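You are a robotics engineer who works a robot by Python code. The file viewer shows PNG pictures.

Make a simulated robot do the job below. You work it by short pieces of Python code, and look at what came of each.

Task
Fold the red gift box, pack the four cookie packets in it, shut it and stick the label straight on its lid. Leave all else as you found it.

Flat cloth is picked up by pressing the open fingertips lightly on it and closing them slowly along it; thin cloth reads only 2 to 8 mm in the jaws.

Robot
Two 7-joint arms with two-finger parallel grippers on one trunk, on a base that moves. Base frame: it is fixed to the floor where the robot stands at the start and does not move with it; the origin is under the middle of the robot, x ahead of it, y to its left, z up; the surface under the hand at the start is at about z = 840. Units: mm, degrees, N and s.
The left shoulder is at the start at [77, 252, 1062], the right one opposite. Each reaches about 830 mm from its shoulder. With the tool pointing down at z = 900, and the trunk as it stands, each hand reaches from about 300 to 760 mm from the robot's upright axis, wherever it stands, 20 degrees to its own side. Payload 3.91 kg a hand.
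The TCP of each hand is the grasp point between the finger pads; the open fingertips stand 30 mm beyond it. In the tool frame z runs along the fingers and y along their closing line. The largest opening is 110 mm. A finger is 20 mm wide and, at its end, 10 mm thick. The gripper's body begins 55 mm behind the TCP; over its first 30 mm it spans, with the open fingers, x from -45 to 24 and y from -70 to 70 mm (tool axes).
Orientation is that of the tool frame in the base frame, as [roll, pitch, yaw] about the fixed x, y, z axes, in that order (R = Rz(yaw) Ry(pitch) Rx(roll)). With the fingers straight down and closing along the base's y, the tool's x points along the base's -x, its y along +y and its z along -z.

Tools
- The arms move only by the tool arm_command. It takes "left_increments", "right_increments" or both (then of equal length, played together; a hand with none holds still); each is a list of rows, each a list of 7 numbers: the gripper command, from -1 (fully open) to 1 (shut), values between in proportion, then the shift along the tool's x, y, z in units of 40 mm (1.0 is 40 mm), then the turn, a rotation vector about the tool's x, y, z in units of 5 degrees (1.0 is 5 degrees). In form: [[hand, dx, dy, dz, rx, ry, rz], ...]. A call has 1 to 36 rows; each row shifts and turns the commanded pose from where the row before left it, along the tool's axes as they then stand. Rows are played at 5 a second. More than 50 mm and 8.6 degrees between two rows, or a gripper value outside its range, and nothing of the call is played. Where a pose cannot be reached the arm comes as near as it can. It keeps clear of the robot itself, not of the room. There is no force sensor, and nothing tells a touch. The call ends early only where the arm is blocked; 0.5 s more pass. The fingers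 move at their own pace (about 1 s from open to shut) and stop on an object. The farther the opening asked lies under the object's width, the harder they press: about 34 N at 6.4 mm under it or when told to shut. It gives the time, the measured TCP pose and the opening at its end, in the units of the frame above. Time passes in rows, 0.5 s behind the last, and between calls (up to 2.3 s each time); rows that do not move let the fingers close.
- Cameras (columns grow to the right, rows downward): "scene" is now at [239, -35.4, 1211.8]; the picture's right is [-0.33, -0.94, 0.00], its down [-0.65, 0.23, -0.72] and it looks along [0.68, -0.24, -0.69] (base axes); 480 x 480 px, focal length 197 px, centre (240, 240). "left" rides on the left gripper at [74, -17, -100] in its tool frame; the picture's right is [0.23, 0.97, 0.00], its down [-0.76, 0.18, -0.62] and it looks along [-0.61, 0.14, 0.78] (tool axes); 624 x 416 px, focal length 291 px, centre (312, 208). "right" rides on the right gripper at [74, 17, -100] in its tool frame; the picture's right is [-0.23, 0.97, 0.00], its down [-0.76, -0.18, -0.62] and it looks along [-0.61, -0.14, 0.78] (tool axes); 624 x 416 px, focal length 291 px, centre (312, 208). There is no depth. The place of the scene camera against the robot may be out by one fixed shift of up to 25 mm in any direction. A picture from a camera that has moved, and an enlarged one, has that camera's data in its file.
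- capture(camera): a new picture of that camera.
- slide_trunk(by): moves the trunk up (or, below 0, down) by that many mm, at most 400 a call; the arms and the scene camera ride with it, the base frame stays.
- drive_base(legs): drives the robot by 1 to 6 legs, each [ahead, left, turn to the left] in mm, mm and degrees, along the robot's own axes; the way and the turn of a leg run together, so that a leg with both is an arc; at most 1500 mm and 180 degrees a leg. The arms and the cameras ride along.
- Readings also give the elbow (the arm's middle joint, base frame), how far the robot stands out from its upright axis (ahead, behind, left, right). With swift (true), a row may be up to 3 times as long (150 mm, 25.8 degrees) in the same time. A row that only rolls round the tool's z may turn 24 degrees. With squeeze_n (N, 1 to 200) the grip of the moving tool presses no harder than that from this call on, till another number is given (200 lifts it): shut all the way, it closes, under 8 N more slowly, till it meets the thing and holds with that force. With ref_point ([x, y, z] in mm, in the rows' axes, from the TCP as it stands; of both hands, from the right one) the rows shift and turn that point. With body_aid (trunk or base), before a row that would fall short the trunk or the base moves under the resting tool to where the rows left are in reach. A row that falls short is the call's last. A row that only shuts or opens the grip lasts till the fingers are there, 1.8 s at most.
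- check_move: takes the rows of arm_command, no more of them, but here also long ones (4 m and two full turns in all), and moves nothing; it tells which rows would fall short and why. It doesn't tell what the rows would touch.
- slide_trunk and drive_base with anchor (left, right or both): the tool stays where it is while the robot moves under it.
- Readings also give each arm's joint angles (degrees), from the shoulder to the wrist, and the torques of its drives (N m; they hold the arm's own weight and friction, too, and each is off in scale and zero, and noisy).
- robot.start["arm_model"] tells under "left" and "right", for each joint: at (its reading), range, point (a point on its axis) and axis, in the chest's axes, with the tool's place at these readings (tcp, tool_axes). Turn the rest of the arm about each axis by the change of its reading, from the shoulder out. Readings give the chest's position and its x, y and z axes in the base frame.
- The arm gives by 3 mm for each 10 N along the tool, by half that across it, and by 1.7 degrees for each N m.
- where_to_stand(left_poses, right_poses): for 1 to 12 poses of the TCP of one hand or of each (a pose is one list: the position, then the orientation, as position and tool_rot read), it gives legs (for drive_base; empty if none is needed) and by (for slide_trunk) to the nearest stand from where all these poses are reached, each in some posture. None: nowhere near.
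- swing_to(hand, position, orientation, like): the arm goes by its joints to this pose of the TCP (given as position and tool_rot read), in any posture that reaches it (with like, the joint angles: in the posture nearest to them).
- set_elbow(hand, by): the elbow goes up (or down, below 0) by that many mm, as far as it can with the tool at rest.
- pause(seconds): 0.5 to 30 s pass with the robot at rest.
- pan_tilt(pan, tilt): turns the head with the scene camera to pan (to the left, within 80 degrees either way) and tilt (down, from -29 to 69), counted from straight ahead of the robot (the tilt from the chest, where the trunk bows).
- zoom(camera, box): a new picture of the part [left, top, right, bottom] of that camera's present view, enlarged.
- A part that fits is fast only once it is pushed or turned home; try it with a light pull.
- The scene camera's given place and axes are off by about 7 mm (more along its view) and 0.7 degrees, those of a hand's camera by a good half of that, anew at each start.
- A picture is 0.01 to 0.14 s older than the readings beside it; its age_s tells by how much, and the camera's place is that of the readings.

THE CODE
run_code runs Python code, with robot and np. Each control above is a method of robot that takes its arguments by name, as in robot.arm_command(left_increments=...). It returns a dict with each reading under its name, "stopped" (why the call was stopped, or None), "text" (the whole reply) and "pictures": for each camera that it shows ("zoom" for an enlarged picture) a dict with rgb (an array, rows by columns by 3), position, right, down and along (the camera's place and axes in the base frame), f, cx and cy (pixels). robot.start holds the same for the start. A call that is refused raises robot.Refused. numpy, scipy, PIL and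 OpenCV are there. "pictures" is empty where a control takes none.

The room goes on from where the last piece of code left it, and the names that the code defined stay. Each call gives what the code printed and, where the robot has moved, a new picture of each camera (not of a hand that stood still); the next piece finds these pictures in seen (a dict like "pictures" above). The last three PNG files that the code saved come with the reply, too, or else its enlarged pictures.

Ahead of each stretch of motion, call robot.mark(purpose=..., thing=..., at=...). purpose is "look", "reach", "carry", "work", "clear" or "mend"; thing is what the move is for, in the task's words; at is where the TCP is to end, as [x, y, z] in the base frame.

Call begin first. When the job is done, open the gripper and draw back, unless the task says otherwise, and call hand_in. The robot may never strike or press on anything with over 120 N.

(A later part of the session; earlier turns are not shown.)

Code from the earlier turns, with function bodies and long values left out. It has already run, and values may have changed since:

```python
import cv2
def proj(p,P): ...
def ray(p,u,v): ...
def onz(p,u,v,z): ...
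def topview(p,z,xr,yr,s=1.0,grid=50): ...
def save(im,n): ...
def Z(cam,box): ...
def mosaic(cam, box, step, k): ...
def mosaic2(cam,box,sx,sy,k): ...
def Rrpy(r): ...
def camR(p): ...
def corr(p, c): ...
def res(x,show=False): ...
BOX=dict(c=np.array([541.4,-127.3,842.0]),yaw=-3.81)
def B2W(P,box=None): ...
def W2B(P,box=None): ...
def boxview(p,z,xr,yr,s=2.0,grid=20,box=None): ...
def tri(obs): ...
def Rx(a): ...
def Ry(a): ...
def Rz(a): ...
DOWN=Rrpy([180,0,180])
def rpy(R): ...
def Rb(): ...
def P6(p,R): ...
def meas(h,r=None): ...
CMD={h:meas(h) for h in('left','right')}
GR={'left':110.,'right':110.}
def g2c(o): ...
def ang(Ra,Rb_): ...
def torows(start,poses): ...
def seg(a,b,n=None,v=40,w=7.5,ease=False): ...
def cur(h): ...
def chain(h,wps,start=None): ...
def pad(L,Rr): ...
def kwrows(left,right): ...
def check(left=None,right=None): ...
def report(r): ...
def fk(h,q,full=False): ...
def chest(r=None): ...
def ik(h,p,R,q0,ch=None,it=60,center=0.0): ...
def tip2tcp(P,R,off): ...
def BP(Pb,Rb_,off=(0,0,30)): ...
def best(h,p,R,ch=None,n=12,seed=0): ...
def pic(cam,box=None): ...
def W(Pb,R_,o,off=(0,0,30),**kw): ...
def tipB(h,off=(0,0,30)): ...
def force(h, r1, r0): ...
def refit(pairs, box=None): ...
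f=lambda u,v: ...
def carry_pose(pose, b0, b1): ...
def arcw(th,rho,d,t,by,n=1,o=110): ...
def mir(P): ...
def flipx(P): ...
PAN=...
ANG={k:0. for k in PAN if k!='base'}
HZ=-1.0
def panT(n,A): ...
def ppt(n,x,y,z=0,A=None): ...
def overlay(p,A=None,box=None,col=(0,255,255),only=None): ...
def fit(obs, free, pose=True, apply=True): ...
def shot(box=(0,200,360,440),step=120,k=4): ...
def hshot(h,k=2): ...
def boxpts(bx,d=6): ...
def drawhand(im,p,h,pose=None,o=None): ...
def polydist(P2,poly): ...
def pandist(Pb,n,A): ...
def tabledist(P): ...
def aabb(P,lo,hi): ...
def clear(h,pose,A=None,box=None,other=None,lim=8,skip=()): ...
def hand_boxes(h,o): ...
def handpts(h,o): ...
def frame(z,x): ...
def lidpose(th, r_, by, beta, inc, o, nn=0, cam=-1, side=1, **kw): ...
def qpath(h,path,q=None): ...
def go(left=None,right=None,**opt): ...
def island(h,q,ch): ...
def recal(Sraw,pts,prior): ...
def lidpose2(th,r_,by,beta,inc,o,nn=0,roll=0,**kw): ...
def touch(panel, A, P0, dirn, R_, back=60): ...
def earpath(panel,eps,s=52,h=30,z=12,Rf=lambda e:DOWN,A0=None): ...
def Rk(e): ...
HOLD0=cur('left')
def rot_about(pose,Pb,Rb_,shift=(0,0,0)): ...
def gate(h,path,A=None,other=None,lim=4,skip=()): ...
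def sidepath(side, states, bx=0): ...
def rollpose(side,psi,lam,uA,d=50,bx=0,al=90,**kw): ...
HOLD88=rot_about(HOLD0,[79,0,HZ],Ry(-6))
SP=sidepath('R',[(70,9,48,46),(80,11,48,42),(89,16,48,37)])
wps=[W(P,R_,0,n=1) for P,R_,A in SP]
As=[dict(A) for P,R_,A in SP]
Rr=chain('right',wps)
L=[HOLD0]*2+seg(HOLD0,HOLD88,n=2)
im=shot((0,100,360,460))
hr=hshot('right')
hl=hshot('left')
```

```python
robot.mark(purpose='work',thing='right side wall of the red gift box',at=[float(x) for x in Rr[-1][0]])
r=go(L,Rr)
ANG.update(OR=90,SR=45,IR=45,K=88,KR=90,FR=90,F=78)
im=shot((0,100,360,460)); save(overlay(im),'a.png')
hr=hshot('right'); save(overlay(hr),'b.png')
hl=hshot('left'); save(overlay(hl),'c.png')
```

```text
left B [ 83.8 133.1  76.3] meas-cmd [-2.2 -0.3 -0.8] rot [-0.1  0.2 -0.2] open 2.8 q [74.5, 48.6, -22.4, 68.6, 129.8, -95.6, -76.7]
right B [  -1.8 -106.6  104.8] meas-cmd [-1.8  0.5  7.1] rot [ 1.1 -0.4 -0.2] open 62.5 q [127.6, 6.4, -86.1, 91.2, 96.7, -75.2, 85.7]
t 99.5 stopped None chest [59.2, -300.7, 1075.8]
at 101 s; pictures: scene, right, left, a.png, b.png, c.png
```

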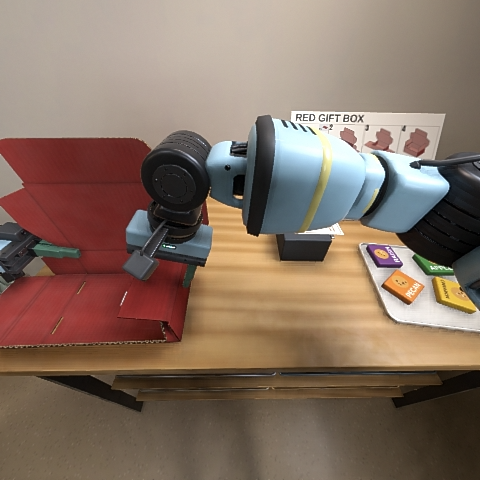

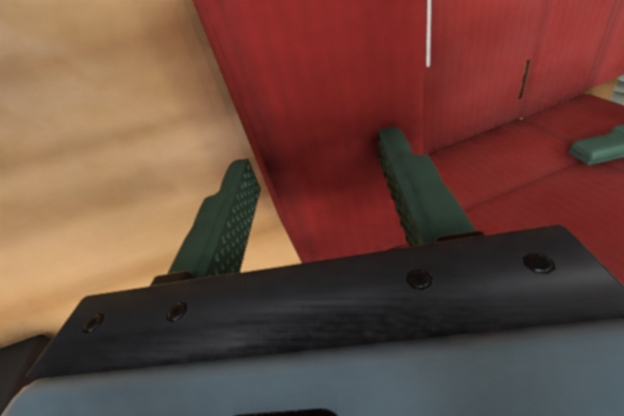

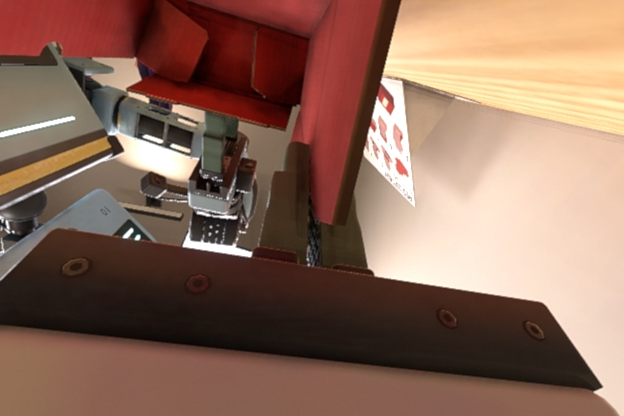

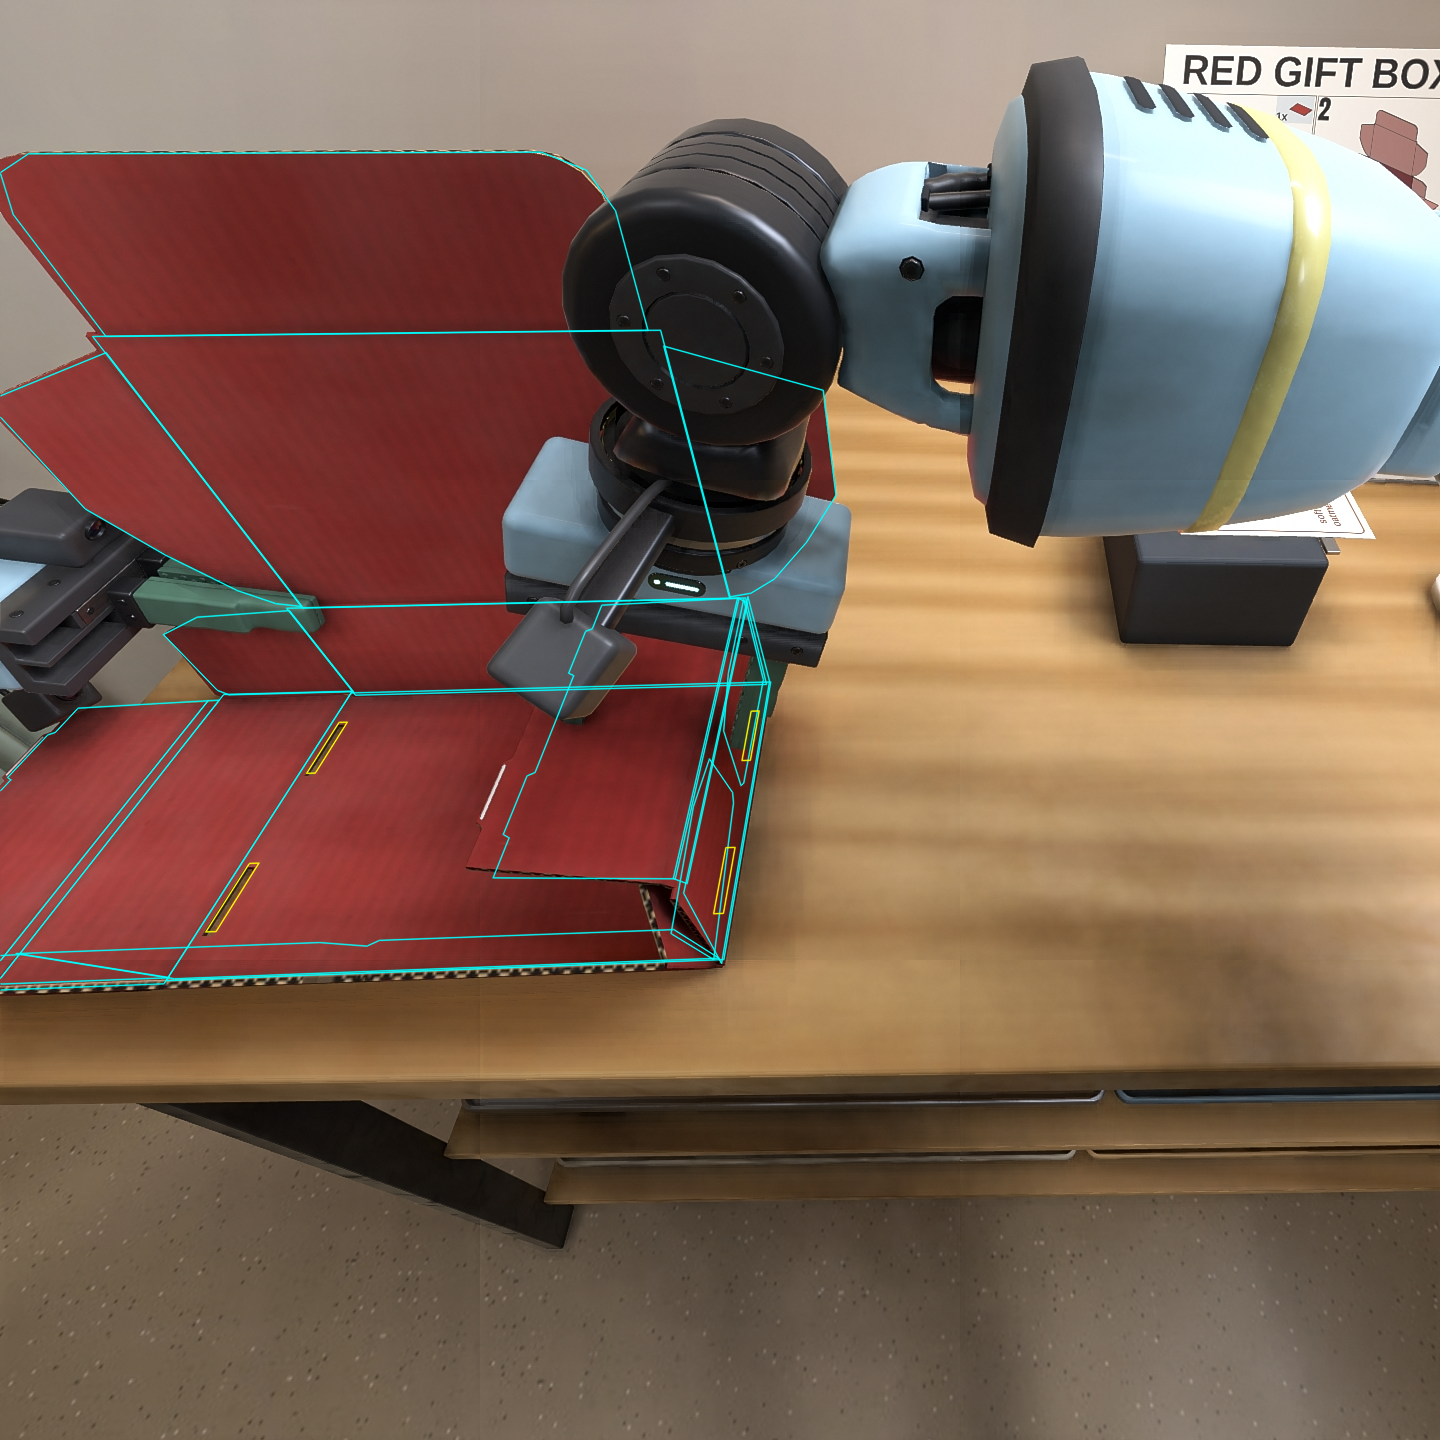

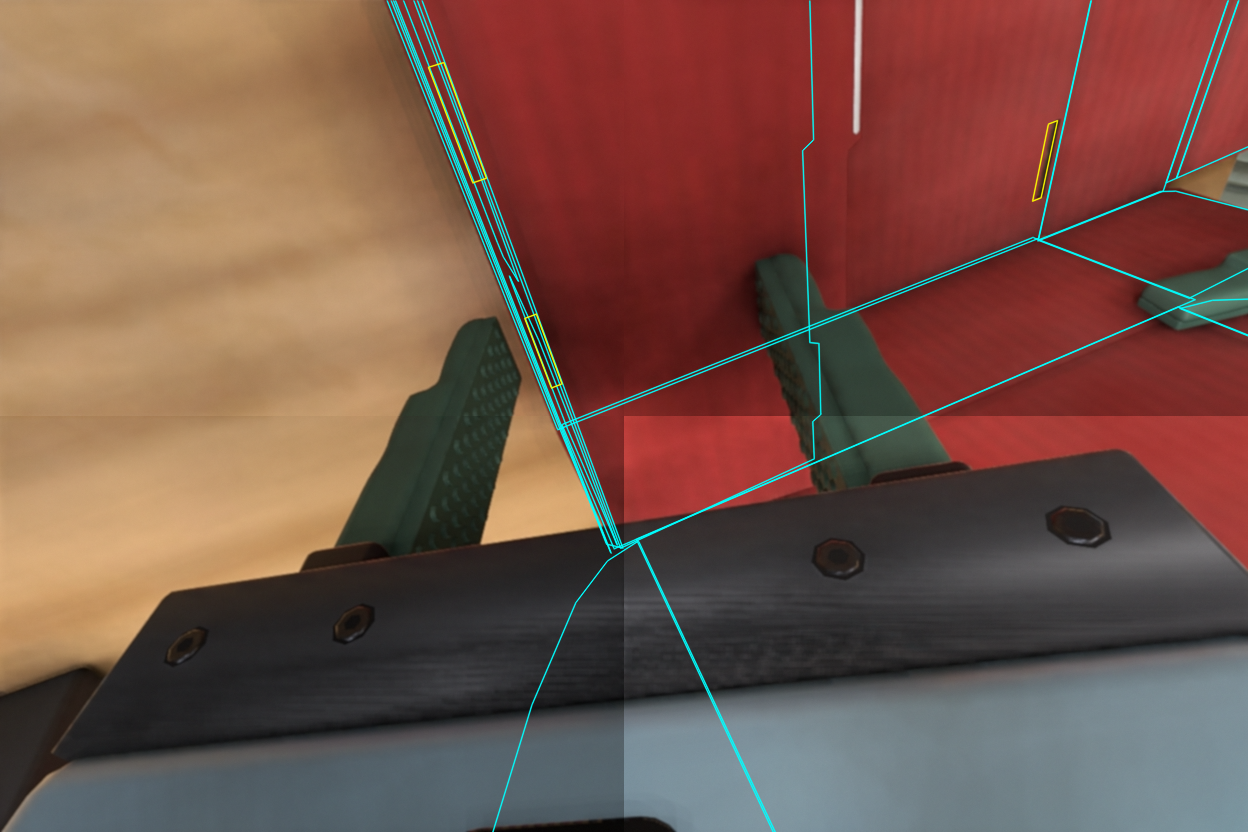

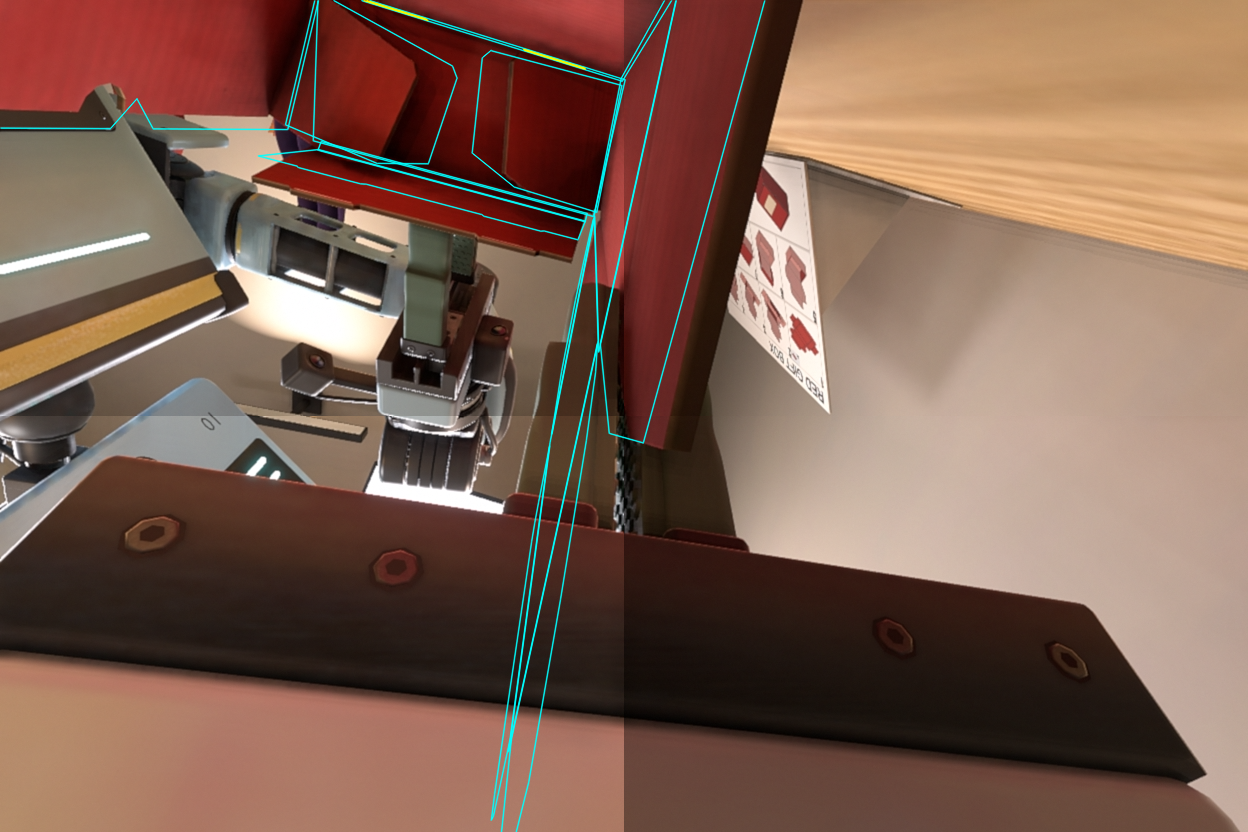

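```python
z1=pic('left',(110,0,330,146)); save(overlay(z1),'a.png')
z2=pic('scene',(105,265,205,365)); save(overlay(z2),'b.png')
save(z1['rgb'],'c.png')
print(z1['rgb'].shape,z2['rgb'].shape)
```

```text
(416, 624, 3) (480, 480, 3)
at 101 s; pictures: a.png, b.png, c.png
```

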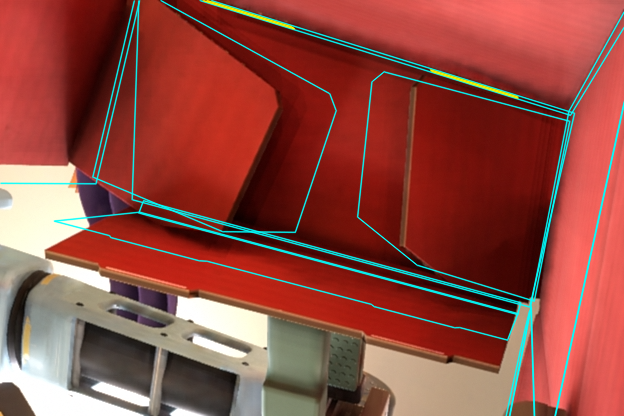

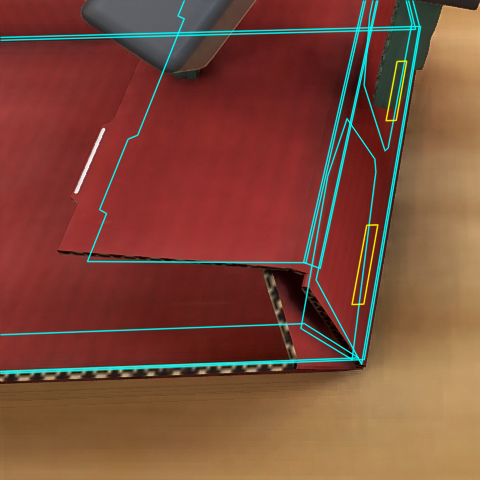

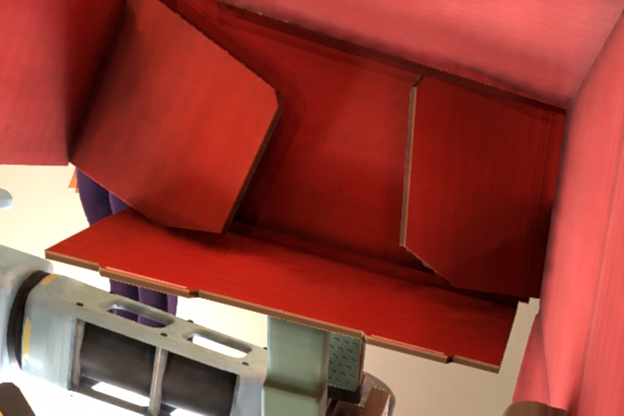

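```python
obs=[(z1,'FR',-133.8,-195,225,232),(z1,'FR',-86.5,-195,279,104),(z1,'FR',-82.3,-191,277,92),(z1,'F',-151.8,-120.5,70,163),
(z1,'KR',133.8,-195,403,246),(z1,'KR',86.5,-195,413,86),(z1,'KR',82.3,-191,422,75),
(z1,'IR',-73.1,-274.1,46,254),(z1,'IR',73.1,-274.1,500,368),(z2,'IR',-73.1,-274.1,59,250),(z2,'F',-151.8,-120.5,295,366),(z2,'OR',-80.3,-123,360,362),(z2,'IR',-76,-203,295,270)]
fit(obs,['F','FR','KR','OR','SR','IR'],pose=True)
save(overlay(z1),'a.png'); save(overlay(z2),'b.png')
for n,x,y in [('FR',-133.8,-195),('FR',-146.4,-169.5),('KR',133.8,-195),('KR',146.4,-169.5),('IR',0,-274),('IR',0,-203),('OR',0,-196.8)]:
    print(n,x,y,ppt(n,x,y).round(1))
```

```text
dpose [-2.3  4.4  1.6] {'F': 70.5, 'FR': 116.0, 'KR': 60.4, 'OR': 91.4, 'SR': 111.0, 'IR': -35.5} res mm [ 2.2  3.1  1.   3.  10.9  5.   5.4  0.6  1.   0.8  3.8  1.5  0.3]
FR -133.8 -195 [-34.1 -86.2  73. ]
FR -146.4 -169.5 [-59.9 -97.4  77.2]
KR 133.8 -195 [  15.3 -156.2   56.1]
KR 146.4 -169.5 [  37.9 -143.6   67.9]
IR 0 -274 [  0.  -46.1  85.6]
IR 0 -203 [   0.  -115.2   69.4]
OR 0 -196.8 [   0.  -120.2   72.8]
at 101 s; pictures: a.png, b.png
```

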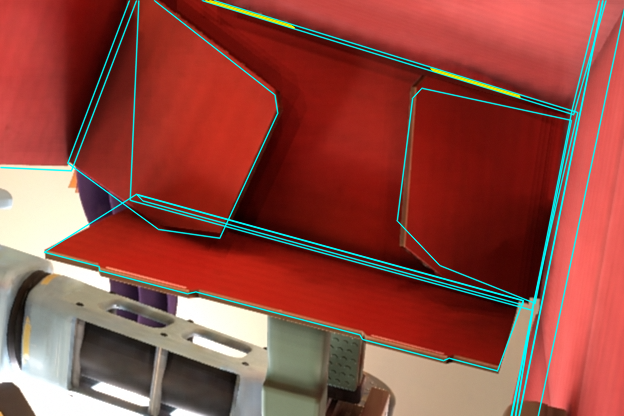

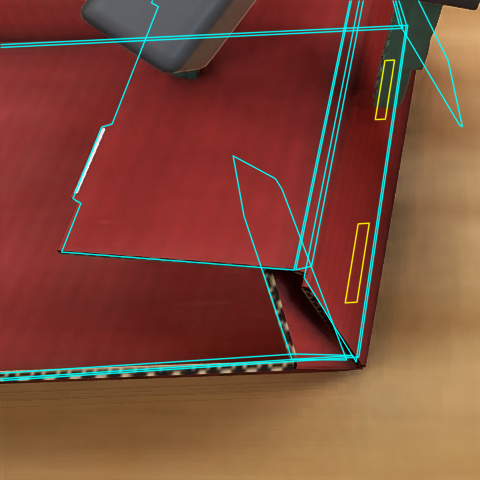

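```python
BOX.update(c=np.array([466.83,-89.53,842.3]),yaw=-0.387)
ANG.update(KR=122,SR=40,IR=40,OR=91)
print('cam',W2B(z1['position']).round(1))
fit(obs,['F','FR','KR','OR','IR','K'],pose=False)
for n,x,y in [('FR',-133.8,-195),('FR',-146.4,-169.5),('KR',133.8,-195),('KR',146.4,-169.5),('KR',82.3,-191),('IR',0,-274),('IR',0,-203),('OR',0,-196.8)]:
    print(n,x,y,ppt(n,x,y).round(1))
za=pic('left',(225,10,325,130)); zb=pic('left',(120,0,240,110))
def up(a,k=2): return cv2.resize(a,None,fx=k,fy=k,interpolation=cv2.INTER_CUBIC)
def gam(a,g=0.6): return (255*(a/255.)**g).astype(np.uint8)
save(np.vstack([np.hstack([gam(za['rgb']),overlay(za)]),np.hstack([gam(zb['rgb']),overlay(zb)])]),'a.png')
im=shot((0,160,240,400)); save(overlay(im),'b.png')
```

```text
cam [ 68.6 245.2  28.3]
dpose [-0.  0. -0.] {'F': 70.6, 'FR': 117.2, 'KR': 134.3, 'OR': 93.8, 'IR': 38.6, 'K': 85.9} res mm [1.7 2.8 0.8 2.8 1.2 0.9 1.  0.4 0.5 1.  2.9 0.9 2.2]
FR -133.8 -195 [-34.7 -84.9  72.7]
FR -146.4 -169.5 [-60.3 -96.5  77. ]
KR 133.8 -195 [ 30.1 -66.9  57.5]
KR 146.4 -169.5 [ 49.2 -84.7  68.7]
KR 82.3 -191 [ 29.2 -69.7   5.9]
IR 0 -274 [  0.  -43.3  85.5]
IR 0 -203 [   0.  -113.7   76.1]
OR 0 -196.8 [   0.  -117.1   72.6]
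at 101 s; pictures: a.png, b.png
```

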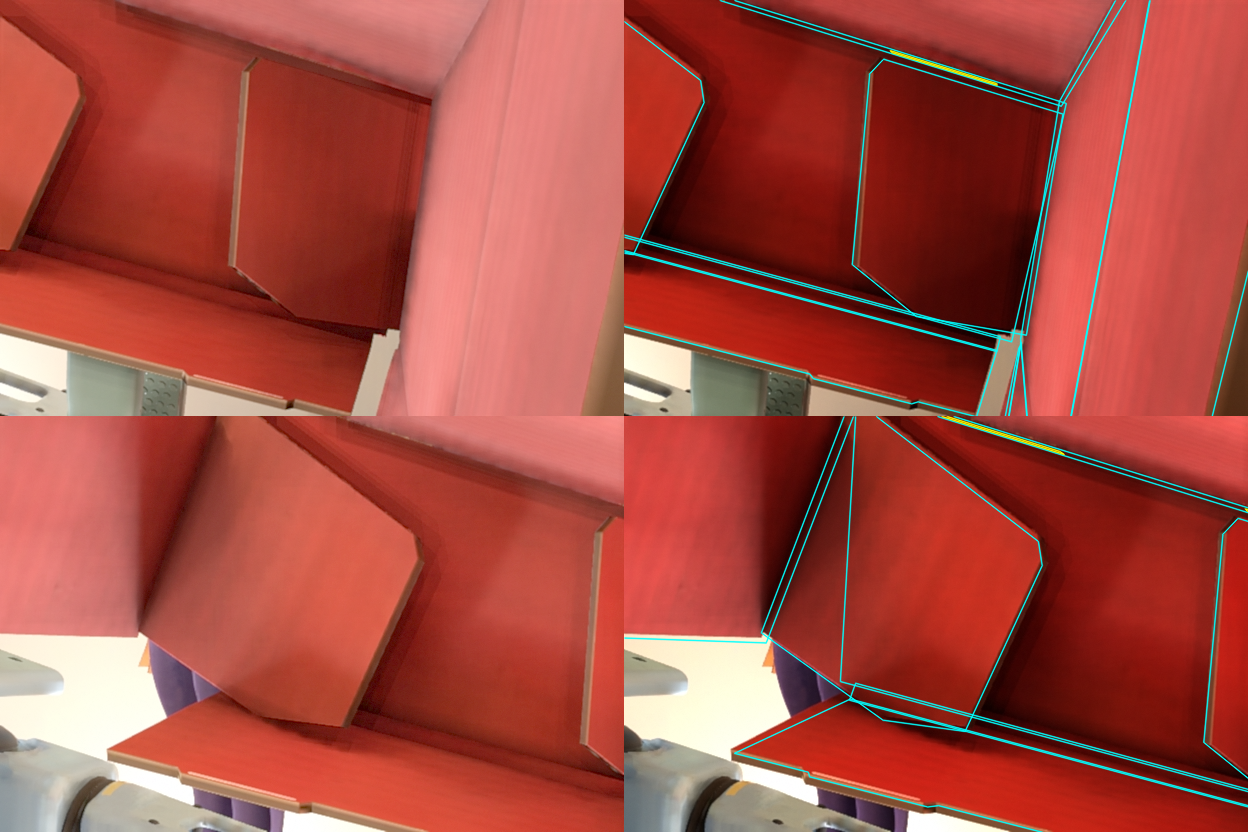

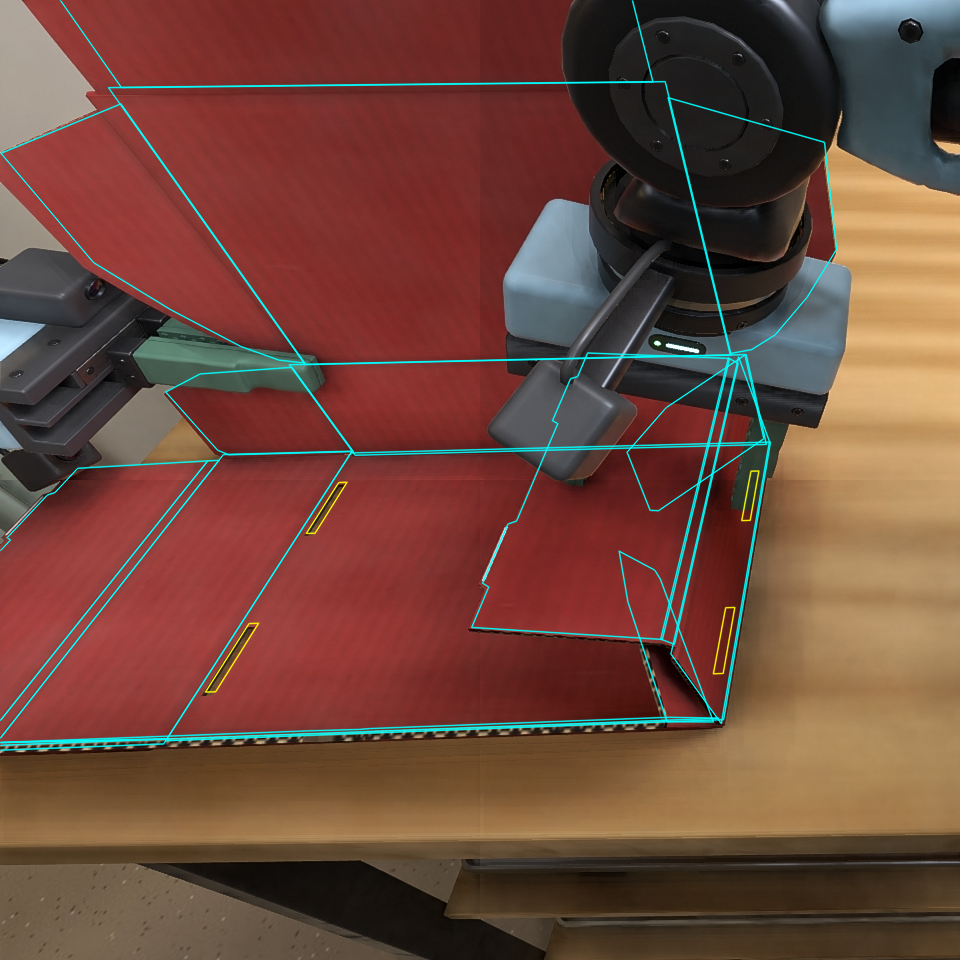

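```python
p,R=meas('right'); 
print(clear('right',(p,R,62.5),lim=12))
```

```text
{'tip-OR': 6.0, 'tip-SR': 9.1, 'tip-IR': 1.5}
at 101 s; pictures: none, as the robot has not moved
```

```python
def twoB(Ao,Bi,tilt=0,sy=-1):
    # tips' inner-face centres in box frame -> (tip centre, R_box, opening); tool y points to +by side finger
    Ao=np.asarray(Ao,float);Bi=np.asarray(Bi,float)
    y=(Bi-Ao)*(-sy); o=np.linalg.norm(y); y/=o
    z=np.array([0,0,-1.]); z-=y*(z@y); z/=np.linalg.norm(z)
    R_=np.column_stack([np.cross(y,z),y,z])@Ry(tilt)
    return (Ao+Bi)/2,R_,o
def fingerpts(C,R_,o,sg):
    P=np.vstack([boxpts(('tip',(-9,9),tuple(sorted((sg*o/2,sg*(o/2+10)))),(5,30)),2.5),boxpts(('fing',(-10,10),tuple(sorted((sg*o/2,sg*(o/2+15)))),(-40,5)),5)])
    return C+(P-[0,0,30])@R_.T
def sdist(Pb,n,A):
    R,t=panT(n,A); Q=(Pb-t)@R
    m=polydist(Q[:,:2],PAN[n][3])<=0.01
    return (-(Q[m,2]+2.7)).min() if m.any() else 99      # >0 outside the outer face
def st(side,al,psi,**kw):
    A=dict(ANG); A['O'+side]=al; A['S'+side]=psi/2; A['I'+side]=psi/2; A.update(kw); return A
def rollstate(A,bx,d,Ao,side='R',tilt=0,wall=None,gap=0):
    sy=1 if side=='L' else -1; n='I'+side
    Q=ppt(n,bx,sy*(203+d),-2.7,A); Bi=Q.copy(); Ao=np.array(Ao,float)
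    nrm=ppt(n,bx,sy*(203+d),-3.7,A)-Q
    for it in range(12):
        C,R_,o=twoB(Ao,Bi,tilt,sy); P=fingerpts(C,R_,o,-sy)
        R,t=panT(n,A); Ql=(P-t)@R; m=polydist(Ql[:,:2],PAN[n][3])<=0.01
        h=-(Ql[m,2]+2.7); wgt=np.exp(-(h-h.min())/0.7); cp=(P[m]*wgt[:,None]).sum(0)/wgt.sum()
        e=Q-cp; e[0]=0; e-=nrm*(e@nrm); Bi=Bi+0.7*e-nrm*h.min()
        if wall:
            s_=sdist(fingerpts(C,R_,o,sy),wall,A); nw=ppt(wall,0,0,-1,A)-ppt(wall,0,0,0,A)
            if s_<90: Ao=Ao-nw*(s_-gap)
    C,R_,o=twoB(Ao,Bi,tilt,sy)
    return C,R_,o,Ao,Bi
specs=[(st('R',88,68,F=68,FR=95,KR=90),-10,50,(-22,-140,84),None),
       (st('R',86,67,F=66,FR=92,KR=87),-25,50,(-75,-148,88),None),
       (st('R',86,67,F=66,FR=92,KR=87),-38,50,(-116,-128,82),None),
       (st('R',86,67,F=66,FR=92,KR=87),-40,50,(-120,-112,55),None),
       (st('R',86,72,F=87,FR=87,KR=87),-40,50,(-90,-108,54),'F')]
wps=[]
for A,bx,d,Ao,wall in specs:
    C,R_,o,Ao2,Bi=rollstate(A,bx,d,Ao,wall=wall)
    w_=W(C,R_,o); wps.append(w_)
    print('Ao',Ao2.round(1),'Bi',Bi.round(1),'o',round(o,1),'y',R_[:,1].round(2),clear('right',w_,A,other=(*CMD['left'],3),lim=12))
Rr=chain('right',wps); print(len(Rr)); print(qpath('right',Rr)); check(None,Rr)
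```

```text
Ao [ -22. -140.   84.] Bi [-10.  -85.4  98.8] o 57.9 y [0.21 0.94 0.26] {'tip-IR': 0.0}
Ao [ -75. -148.   88.] Bi [-25.  -92.4 101.6] o 76.0 y [0.66 0.73 0.18] {'tip-IR': 0.0}
Ao [-116. -128.   82.] Bi [-38.  -91.  101.5] o 88.5 y [0.88 0.42 0.22] {'tip-IR': 0.0}
Ao [-120. -112.   55.] Bi [-40.  -89.9 102.3] o 95.5 y [0.84 0.23 0.5 ] {'tip-F': 10.6, 'tip-IR': 0.0}
Ao [ -87.3 -108.    54.1] Bi [-40.  -86.7  98.4] o 68.2 y [0.69 0.31 0.65] {'tip-F': 0.0, 'tip-FR': 2.1, 'tip-OR': 8.9, 'tip-IR': 0.0}
15
(array([ 102.,   -4.,  -74.,  121.,   37., -113.,  168.]), [(0, 29), (0, 29), (0, 29), (0, 28), (0, 27), (0, 27), (0, 24), (0, 16), (0, 8), (0, 1), (23, 0), (38, 0), (30, 0), (7, 0), (0, 2)])
right hand would fall short: row 12, 13 (row 12: joint 6, 7 at its end (1 is at the shoulder); short by 5.0 mm and 5.0 degrees; another posture of the arm reaches the last pose; with body_aid the robot looks for a place from which the rows are in reach)
at 101 s; pictures: scene
```

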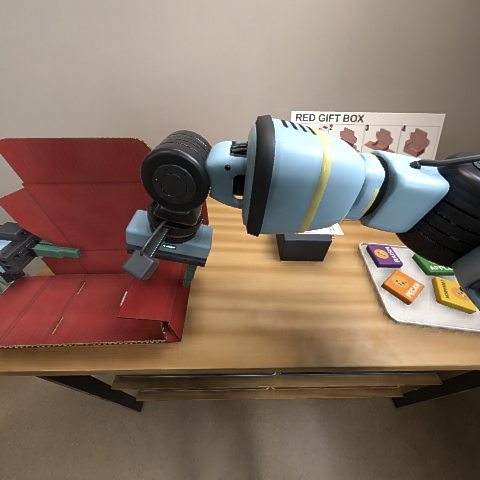

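```python
print([j['range'] for j in robot.start['arm_model']['right']['joints']] if 'joints' in robot.start['arm_model']['right'] else robot.start['arm_model']['right'].keys())
def build(bxi,d,tilt,byo=-116,zo=58):
    specs=[(st('R',88,70,F=68,FR=95,KR=90),bxi*0.35,50+(d-50)*.4,(-30,-142,84),None,tilt*.3),
       (st('R',86,70,F=66,FR=92,KR=87),bxi*0.75,50+(d-50)*.8,(-80,-146,86),None,tilt*.7),
       (st('R',86,70,F=66,FR=92,KR=87),bxi,d,(-113,-126,80),None,tilt),
       (st('R',86,72,F=66,FR=92,KR=87),bxi,d,(-118,byo,zo),None,tilt),
       (st('R',86,78,F=87,FR=87,KR=87),bxi,d,(-90,byo+2,zo-2),'F',tilt)]
    wps=[];inf=[]
    for A,bx,dd,Ao,wall,t in specs:
        C,R_,o,Ao2,Bi=rollstate(A,bx,dd,Ao,wall=wall,tilt=t); wps.append(W(C,R_,o)); inf.append((A,Ao2,Bi,o,R_))
    return wps,inf
for bxi,d in[(-45,55),(-55,58),(-60,60)]:
    for tilt in(-20,-10,0,10,20):
        wps,inf=build(bxi,d,tilt); Rr=chain('right',wps); q,o_=qpath('right',Rr)
        print(bxi,d,tilt,len(Rr),q,max(e for e,m in o_),min(m for e,m in o_))
```

```text
dict_keys(['at', 'range', 'point', 'axis', 'slides', 'tcp', 'tool_axes'])
-45 55 -20 16 [ 118.   -8.  -84.  116.   49. -113.  171.] 42 0
-45 55 -10 15 [ 113.   -3.  -79.  119.   49. -106.  165.] 24 0
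-45 55 0 14 [110.   3. -75. 121.  53. -97. 159.] 18 0
-45 55 10 14 [111.   9. -74. 120.  62. -85. 153.] 11 0
-45 55 20 14 [116.  16. -80. 118.  73. -66. 145.] 0 3
-55 58 -20 16 [ 116.   -4.  -84.  122.   44. -107.  164.] 35 0
-55 58 -10 15 [ 111.    1.  -79.  124.   47. -100.  157.] 15 0
-55 58 0 14 [109.   6. -75. 123.  53. -92. 151.] 6 0
-55 58 10 14 [113.  12. -77. 121.  65. -76. 144.] 0 0
-55 58 20 13 [117.  17. -81. 118.  77. -61. 134.] 0 9
-60 60 -20 17 [ 115.   -2.  -84.  125.   42. -104.  159.] 27 0
-60 60 -10 14 [111.   3. -79. 125.  47. -97. 153.] 10 0
-60 60 0 14 [111.   8. -76. 124.  55. -86. 147.] 3 0
-60 60 10 14 [114.  13. -78. 120.  68. -72. 139.] 0 2
-60 60 20 13 [117.  18. -81. 117.  81. -59. 128.] 0 13
at 101 s; pictures: none, as the robot has not moved
```

```python
print(robot.start['arm_model']['right']['range'])
wps,inf=build(-52,56,18)
for w_,(A,Ao2,Bi,o,R_) in zip(wps,inf):
    print('Ao',Ao2.round(1),'Bi',Bi.round(1),'o',round(o,1),'y',R_[:,1].round(2),'z',R_[:,2].round(2),clear('right',w_,A,other=(*CMD['left'],3),lim=14))
Rr=chain('right',wps); print(len(Rr)); print(qpath('right',Rr)); 
for F_ in(62,71):
    A=st('R',86,70,F=F_,FR=92,KR=87)
    for i,w_ in enumerate(Rr): print(F_,i,{k:v for k,v in clear('right',w_,A,lim=9).items()})
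r=check(None,Rr)
```

```text
[[-66.0, 170.0], [-23.0, 147.0], [-147.0, 147.0], [2.0, 144.0], [-164.0, 164.0], [-115.0, 115.0], [-172.0, 172.0]]
Ao [ -30. -142.   84.] Bi [-18.2 -81.3  98.2] o 63.4 y [0.19 0.96 0.22] z [-0.05  0.24 -0.97] {'tip-IR': 0.0}
Ao [ -80. -146.   86.] Bi [-39.  -82.1 100.7] o 77.3 y [0.53 0.83 0.19] z [-0.08  0.27 -0.96] {'tip-IR': 0.0}
Ao [-113. -126.   80.] Bi [-52.  -78.  100.9] o 80.4 y [0.76 0.6  0.26] z [ 0.    0.4  -0.92] {'tip-IR': 0.0}
Ao [-118. -116.   58.] Bi [-52.  -75.2 100. ] o 88.2 y [0.75 0.46 0.48] z [ 0.22  0.5  -0.84] {'tip-F': 6.0, 'tip-FR': 7.3, 'tip-IR': 0.0}
Ao [ -91.  -114.    55.9] Bi [-52.  -69.7  96.2] o 71.5 y [0.55 0.62 0.56] z [ 0.12  0.61 -0.79] {'tip-F': 0.0, 'tip-FR': 0.9, 'tip-OR': 3.8, 'tip-SR': 10.1, 'tip-IR': 0.0, 'fing-F': 12.8, 'fing-FR': 13.0, 'fing-OR': 7.0, 'fing-SR': 10.7}
13
(array([116.,  16., -80., 119.,  73., -65., 141.]), [(0, 28), (0, 28), (0, 29), (0, 30), (0, 31), (0, 32), (0, 31), (0, 21), (0, 12), (0, 4), (0, 13), (0, 22), (0, 25)])
62 0 {'tip-OR': 4.0, 'tip-SR': 4.4, 'tip-IR': 0.0}
62 1 {'tip-IR': 0.0}
62 2 {'tip-IR': 0.0}
62 3 {'tip-IR': 0.0}
62 4 {'tip-IR': 0.0}
62 5 {'tip-IR': 0.0}
62 6 {'tip-IR': 0.0}
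62 7 {'tip-IR': 0.0}
62 8 {'tip-F': 5.5, 'tip-FR': 6.4, 'tip-IR': 0.0}
62 9 {'tip-F': 2.5, 'tip-FR': 3.0, 'tip-IR': 0.0}
62 10 {'tip-F': 0.0, 'tip-FR': 0.0, 'tip-IR': 0.0}
62 11 {'tip-F': 0.0, 'tip-FR': 0.0, 'tip-IR': 0.0}
62 12 {'tip-F': 1.2, 'tip-FR': 0.0, 'tip-OR': 3.8, 'tip-IR': 0.0, 'fing-OR': 7.0}
71 0 {'tip-OR': 4.0, 'tip-SR': 4.4, 'tip-IR': 0.0}
71 1 {'tip-IR': 0.0}
71 2 {'tip-IR': 0.0}
71 3 {'tip-IR': 0.0}
71 4 {'tip-IR': 0.0}
71 5 {'tip-IR': 0.0}
71 6 {'tip-IR': 0.0}
71 7 {'tip-IR': 0.0}
71 8 {'tip-IR': 0.0}
71 9 {'tip-IR': 0.0}
71 10 {'tip-F': 2.6, 'tip-FR': 3.6, 'tip-IR': 0.0}
71 11 {'tip-F': 0.0, 'tip-FR': 0.0, 'tip-IR': 0.0}
71 12 {'tip-F': 0.0, 'tip-FR': 0.0, 'tip-OR': 3.8, 'tip-IR': 0.0, 'fing-OR': 7.0}
every row is in reach
at 101 s; pictures: scene
```

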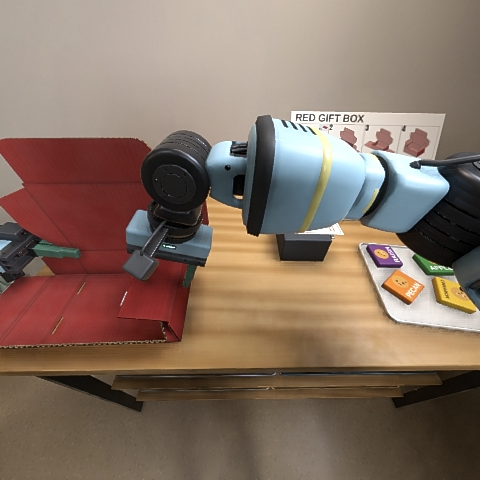

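```python
def build2(bxi,d,tilt,byo=-113,zo=58):
    specs=[(st('R',89,70,F=68,FR=95,KR=90),-16,d,(-20,-128,64),'OR',tilt*.2),
       (st('R',88,70,F=66,FR=92,KR=88),bxi,d,(-68,-129,63),'OR',tilt*.6),
       (st('R',87,70,F=66,FR=92,KR=87),bxi,d,(-110,-141,66),None,tilt),
       (st('R',87,70,F=66,FR=92,KR=87),bxi,d,(-124,-125,62),None,tilt),
       (st('R',87,72,F=66,FR=92,KR=87),bxi,d,(-118,byo,zo),None,tilt),
       (st('R',87,78,F=87,FR=87,KR=87),bxi,d,(-90,byo,zo-2),'F',tilt)]
    wps=[];inf=[]
    for A,bx,dd,Ao,wall,t in specs:
        C,R_,o,Ao2,Bi=rollstate(A,bx,dd,Ao,wall=wall,tilt=t); wps.append(W(C,R_,o,v=25)); inf.append((A,Ao2,Bi,o,R_))
    return wps,inf
wps,inf=build2(-50,48,20)
for w_,(A,Ao2,Bi,o,R_) in zip(wps,inf):
    print('Ao',Ao2.round(1),'Bi',Bi.round(1),'o',round(o,1),'y',R_[:,1].round(2),'z',R_[:,2].round(2),clear('right',w_,A,other=(*CMD['left'],3),lim=10))
Rr=chain('right',wps); print(len(Rr)); print(qpath('right',Rr)); 
for F_ in(63,):
    A=st('R',87,70,F=F_,FR=92,KR=87)
    for i,w_ in enumerate(Rr): print(F_,i,round(w_[2]),{k:v for k,v in clear('right',w_,A,lim=9).items()})
r=check(None,Rr)
```

```text
Ao [ -20.  -126.2   64. ] Bi [-16.  -78.2  96.5] o 58.1 y [0.07 0.83 0.56] z [-0.02  0.56 -0.83] {'tip-OR': 0.0, 'tip-SR': 5.2, 'tip-IR': 0.0}
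Ao [ -68. -129.   63.] Bi [-50.  -79.3  97.8] o 63.3 y [0.28 0.78 0.55] z [-0.01  0.58 -0.82] {'tip-FR': 6.0, 'tip-OR': 0.0, 'tip-SR': 5.1, 'tip-IR': 0.0}
Ao [-110. -141.   66.] Bi [-50.  -81.   98.5] o 90.9 y [0.66 0.66 0.36] z [-0.    0.48 -0.88] {'tip-IR': 0.0}
Ao [-124. -125.   62.] Bi [-50.  -81.3  97.8] o 93.1 y [0.79 0.47 0.38] z [ 0.14  0.48 -0.87] {'tip-IR': 0.0}
Ao [-118. -113.   58.] Bi [-50.  -79.7  96.6] o 85.0 y [0.8  0.39 0.45] z [ 0.23  0.49 -0.84] {'tip-F': 6.0, 'tip-FR': 7.4, 'tip-IR': 0.0}
Ao [ -90.6 -113.    56. ] Bi [-50.  -75.1  93.6] o 67.1 y [0.6  0.57 0.56] z [ 0.15  0.61 -0.78] {'tip-F': 0.0, 'tip-FR': 1.0, 'tip-OR': 4.0, 'tip-IR': 0.0, 'fing-OR': 8.2}
15
(array([108.,  15., -73., 120.,  67., -73., 144.]), [(0, 32), (0, 35), (0, 38), (0, 36), (0, 31), (0, 31), (0, 30), (0, 30), (0, 30), (0, 19), (0, 8), (0, 1), (0, 10), (0, 19), (0, 23)])
63 0 60 {'tip-KR': 5.4, 'tip-OR': 0.0, 'tip-SR': 3.9, 'tip-IR': 0.0, 'fing-IR': 9.0}
63 1 59 {'tip-FR': 7.9, 'tip-OR': 0.0, 'tip-SR': 3.5, 'tip-IR': 0.0}
63 2 58 {'tip-FR': 6.7, 'tip-OR': 0.0, 'tip-SR': 3.4, 'tip-IR': 0.0}
63 3 61 {'tip-FR': 6.6, 'tip-OR': 0.0, 'tip-SR': 3.8, 'tip-IR': 0.0}
63 4 63 {'tip-FR': 6.2, 'tip-OR': 0.0, 'tip-SR': 4.2, 'tip-IR': 0.0}
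63 5 70 {'tip-FR': 8.8, 'tip-OR': 4.0, 'tip-IR': 0.0}
63 6 77 {'tip-IR': 0.0}
63 7 84 {'tip-IR': 0.0}
63 8 91 {'tip-IR': 0.0}
63 9 92 {'tip-IR': 0.0}
63 10 93 {'tip-IR': 0.0}
63 11 85 {'tip-F': 2.7, 'tip-FR': 4.0, 'tip-IR': 0.0}
63 12 79 {'tip-F': 0.0, 'tip-FR': 0.0, 'tip-IR': 0.0}
63 13 73 {'tip-F': 0.0, 'tip-FR': 0.0, 'tip-IR': 0.0}
63 14 67 {'tip-F': 0.6, 'tip-FR': 0.0, 'tip-OR': 4.0, 'tip-IR': 0.0, 'fing-OR': 8.2}
every row is in reach
at 101 s; pictures: scene
```

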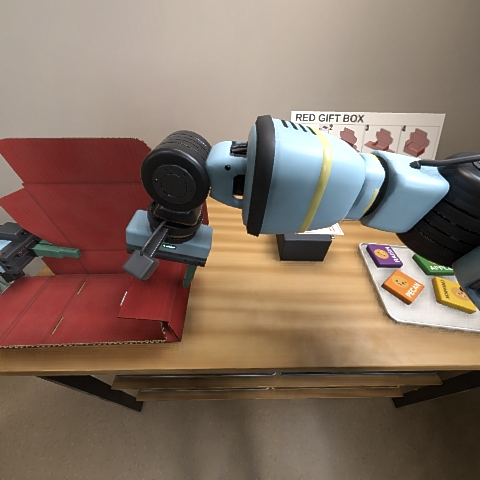

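```python
def fixopen(path,idx,o,keep=+1):
    for i in idx:
        p,R,o0=path[i]; path[i]=(p-keep*R[:,1]*(o-o0)/2,R,o)
fixopen(Rr,range(0,5),GR['right']); fixopen(Rr,range(8,11),92)
robot.mark(purpose='mend',thing='front wall and ear of the red gift box',at=[float(x) for x in Rr[-1][0]])
r=go(None,Rr)
ANG.update(inf[-1][0]); ANG['K']=86
im=shot((0,160,240,400)); save(overlay(im),'a.png')
z1=pic('left',(110,0,330,146)); hr=hshot('right'); save(overlay(hr),'b.png'); save(np.vstack([gam(z1['rgb']),overlay(z1)]),'c.png')
```

```text
left B [ 84.5 132.8  76.6] meas-cmd [-1.5 -0.6 -0.5] rot [ 0.1  0.  -0.4] open 2.8 q [75.0, 48.8, -22.3, 68.7, 129.8, -95.7, -76.5]
right B [ -76.6 -112.9   98.2] meas-cmd [-1.7 -0.6  0.1] rot [ 0.   0.3 -0.4] open 67.2 q [118.2, 16.5, -81.5, 120.7, 71.2, -64.3, 148.5]
t 104.5 stopped None chest [60.3, -300.1, 1073.9]
at 104 s; pictures: scene, right, a.png, b.png, c.png
```

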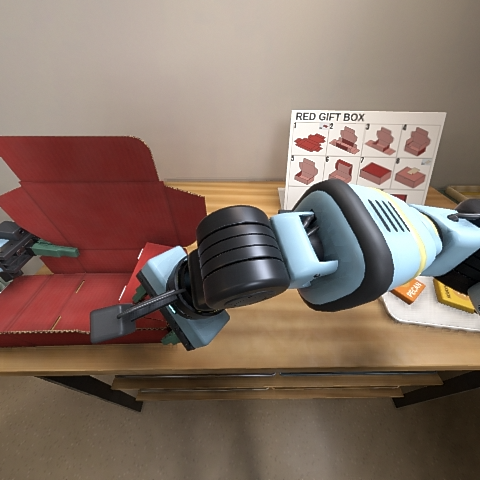

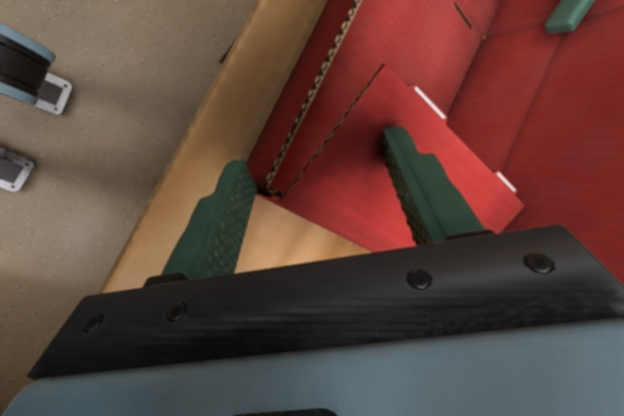

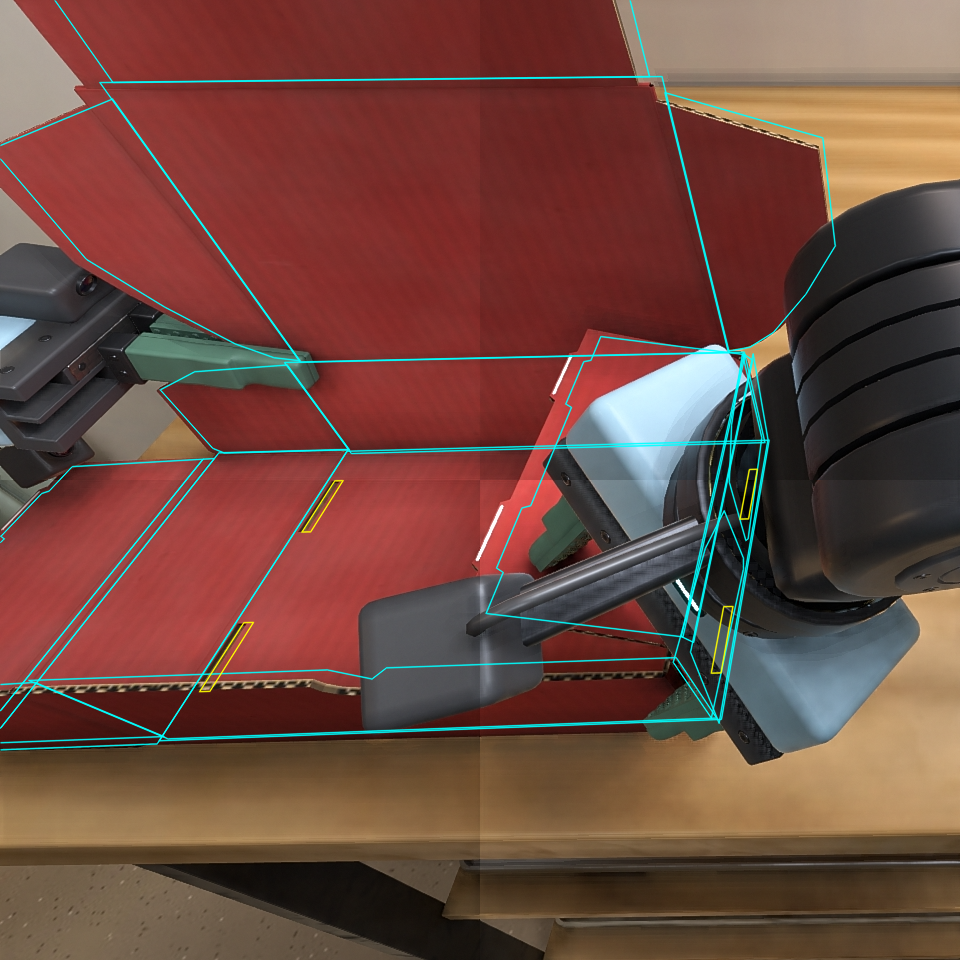

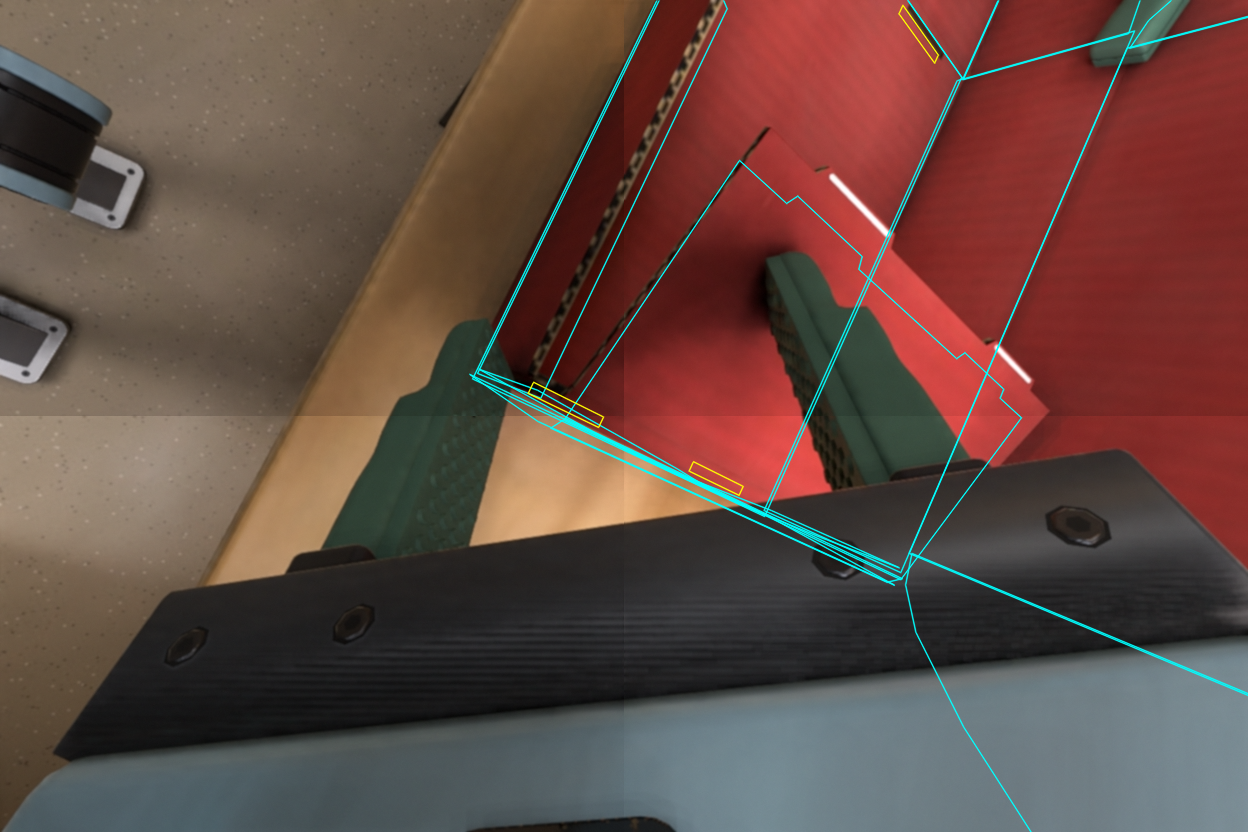

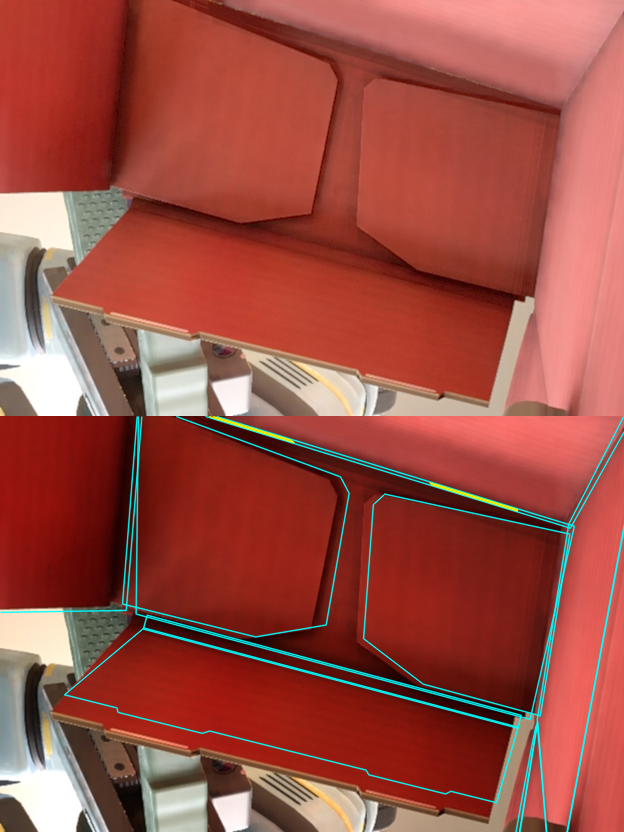

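```python
obs=[(z1,'FR',-133.8,-195,312,213),(z1,'FR',-86.5,-195,337,80),(z1,'FR',-82.3,-191,329,63),(z1,'FR',-146.4,-169.5,241,222),(z1,'F',-151.8,-120.5,110,190),
(z1,'KR',133.8,-195,358,227),(z1,'KR',86.5,-195,364,89),(z1,'KR',82.3,-191,375,79),(z1,'KR',146.4,-169.5,417,269),
(z1,'IR',-73.1,-274.1,52,297),(z1,'IR',73.1,-274.1,490,401),(z1,'IR',-76,-203,131,203),(z1,'IR',76,-203,516,305),
(hr,'IR',-73.1,-274.1,768,127,-2.7),(hr,'IR',73.1,-274.1,1050,411,-2.7),(hr,'IR',-76,-203,566,393,-2.7),(im,'IR',73.1,-274.1,587,329,-2.7)]
fit(obs,['F','FR','KR','OR','SR','IR','K'],pose=False)
p,R=meas('right'); print(clear('right',(p,R,67.2),lim=8))
save(np.vstack([gam(z1['rgb']),overlay(z1)]),'c.png'); save(overlay(hr),'b.png')
```

```text
dpose [-0.  0. -0.] {'F': 84.6, 'FR': 96.8, 'KR': 96.5, 'OR': 91.7, 'SR': 76.7, 'IR': -10.3, 'K': 85.7} res mm [1.  0.6 0.6 0.9 3.1 0.8 1.9 2.3 2.3 1.1 1.2 1.5 1.6 1.3 0.9 2.3 1.1]
{'tip-F': 0.0, 'tip-FR': 0.5, 'tip-OR': 4.6, 'tip-IR': 1.3}
at 104 s; pictures: c.png, b.png
```

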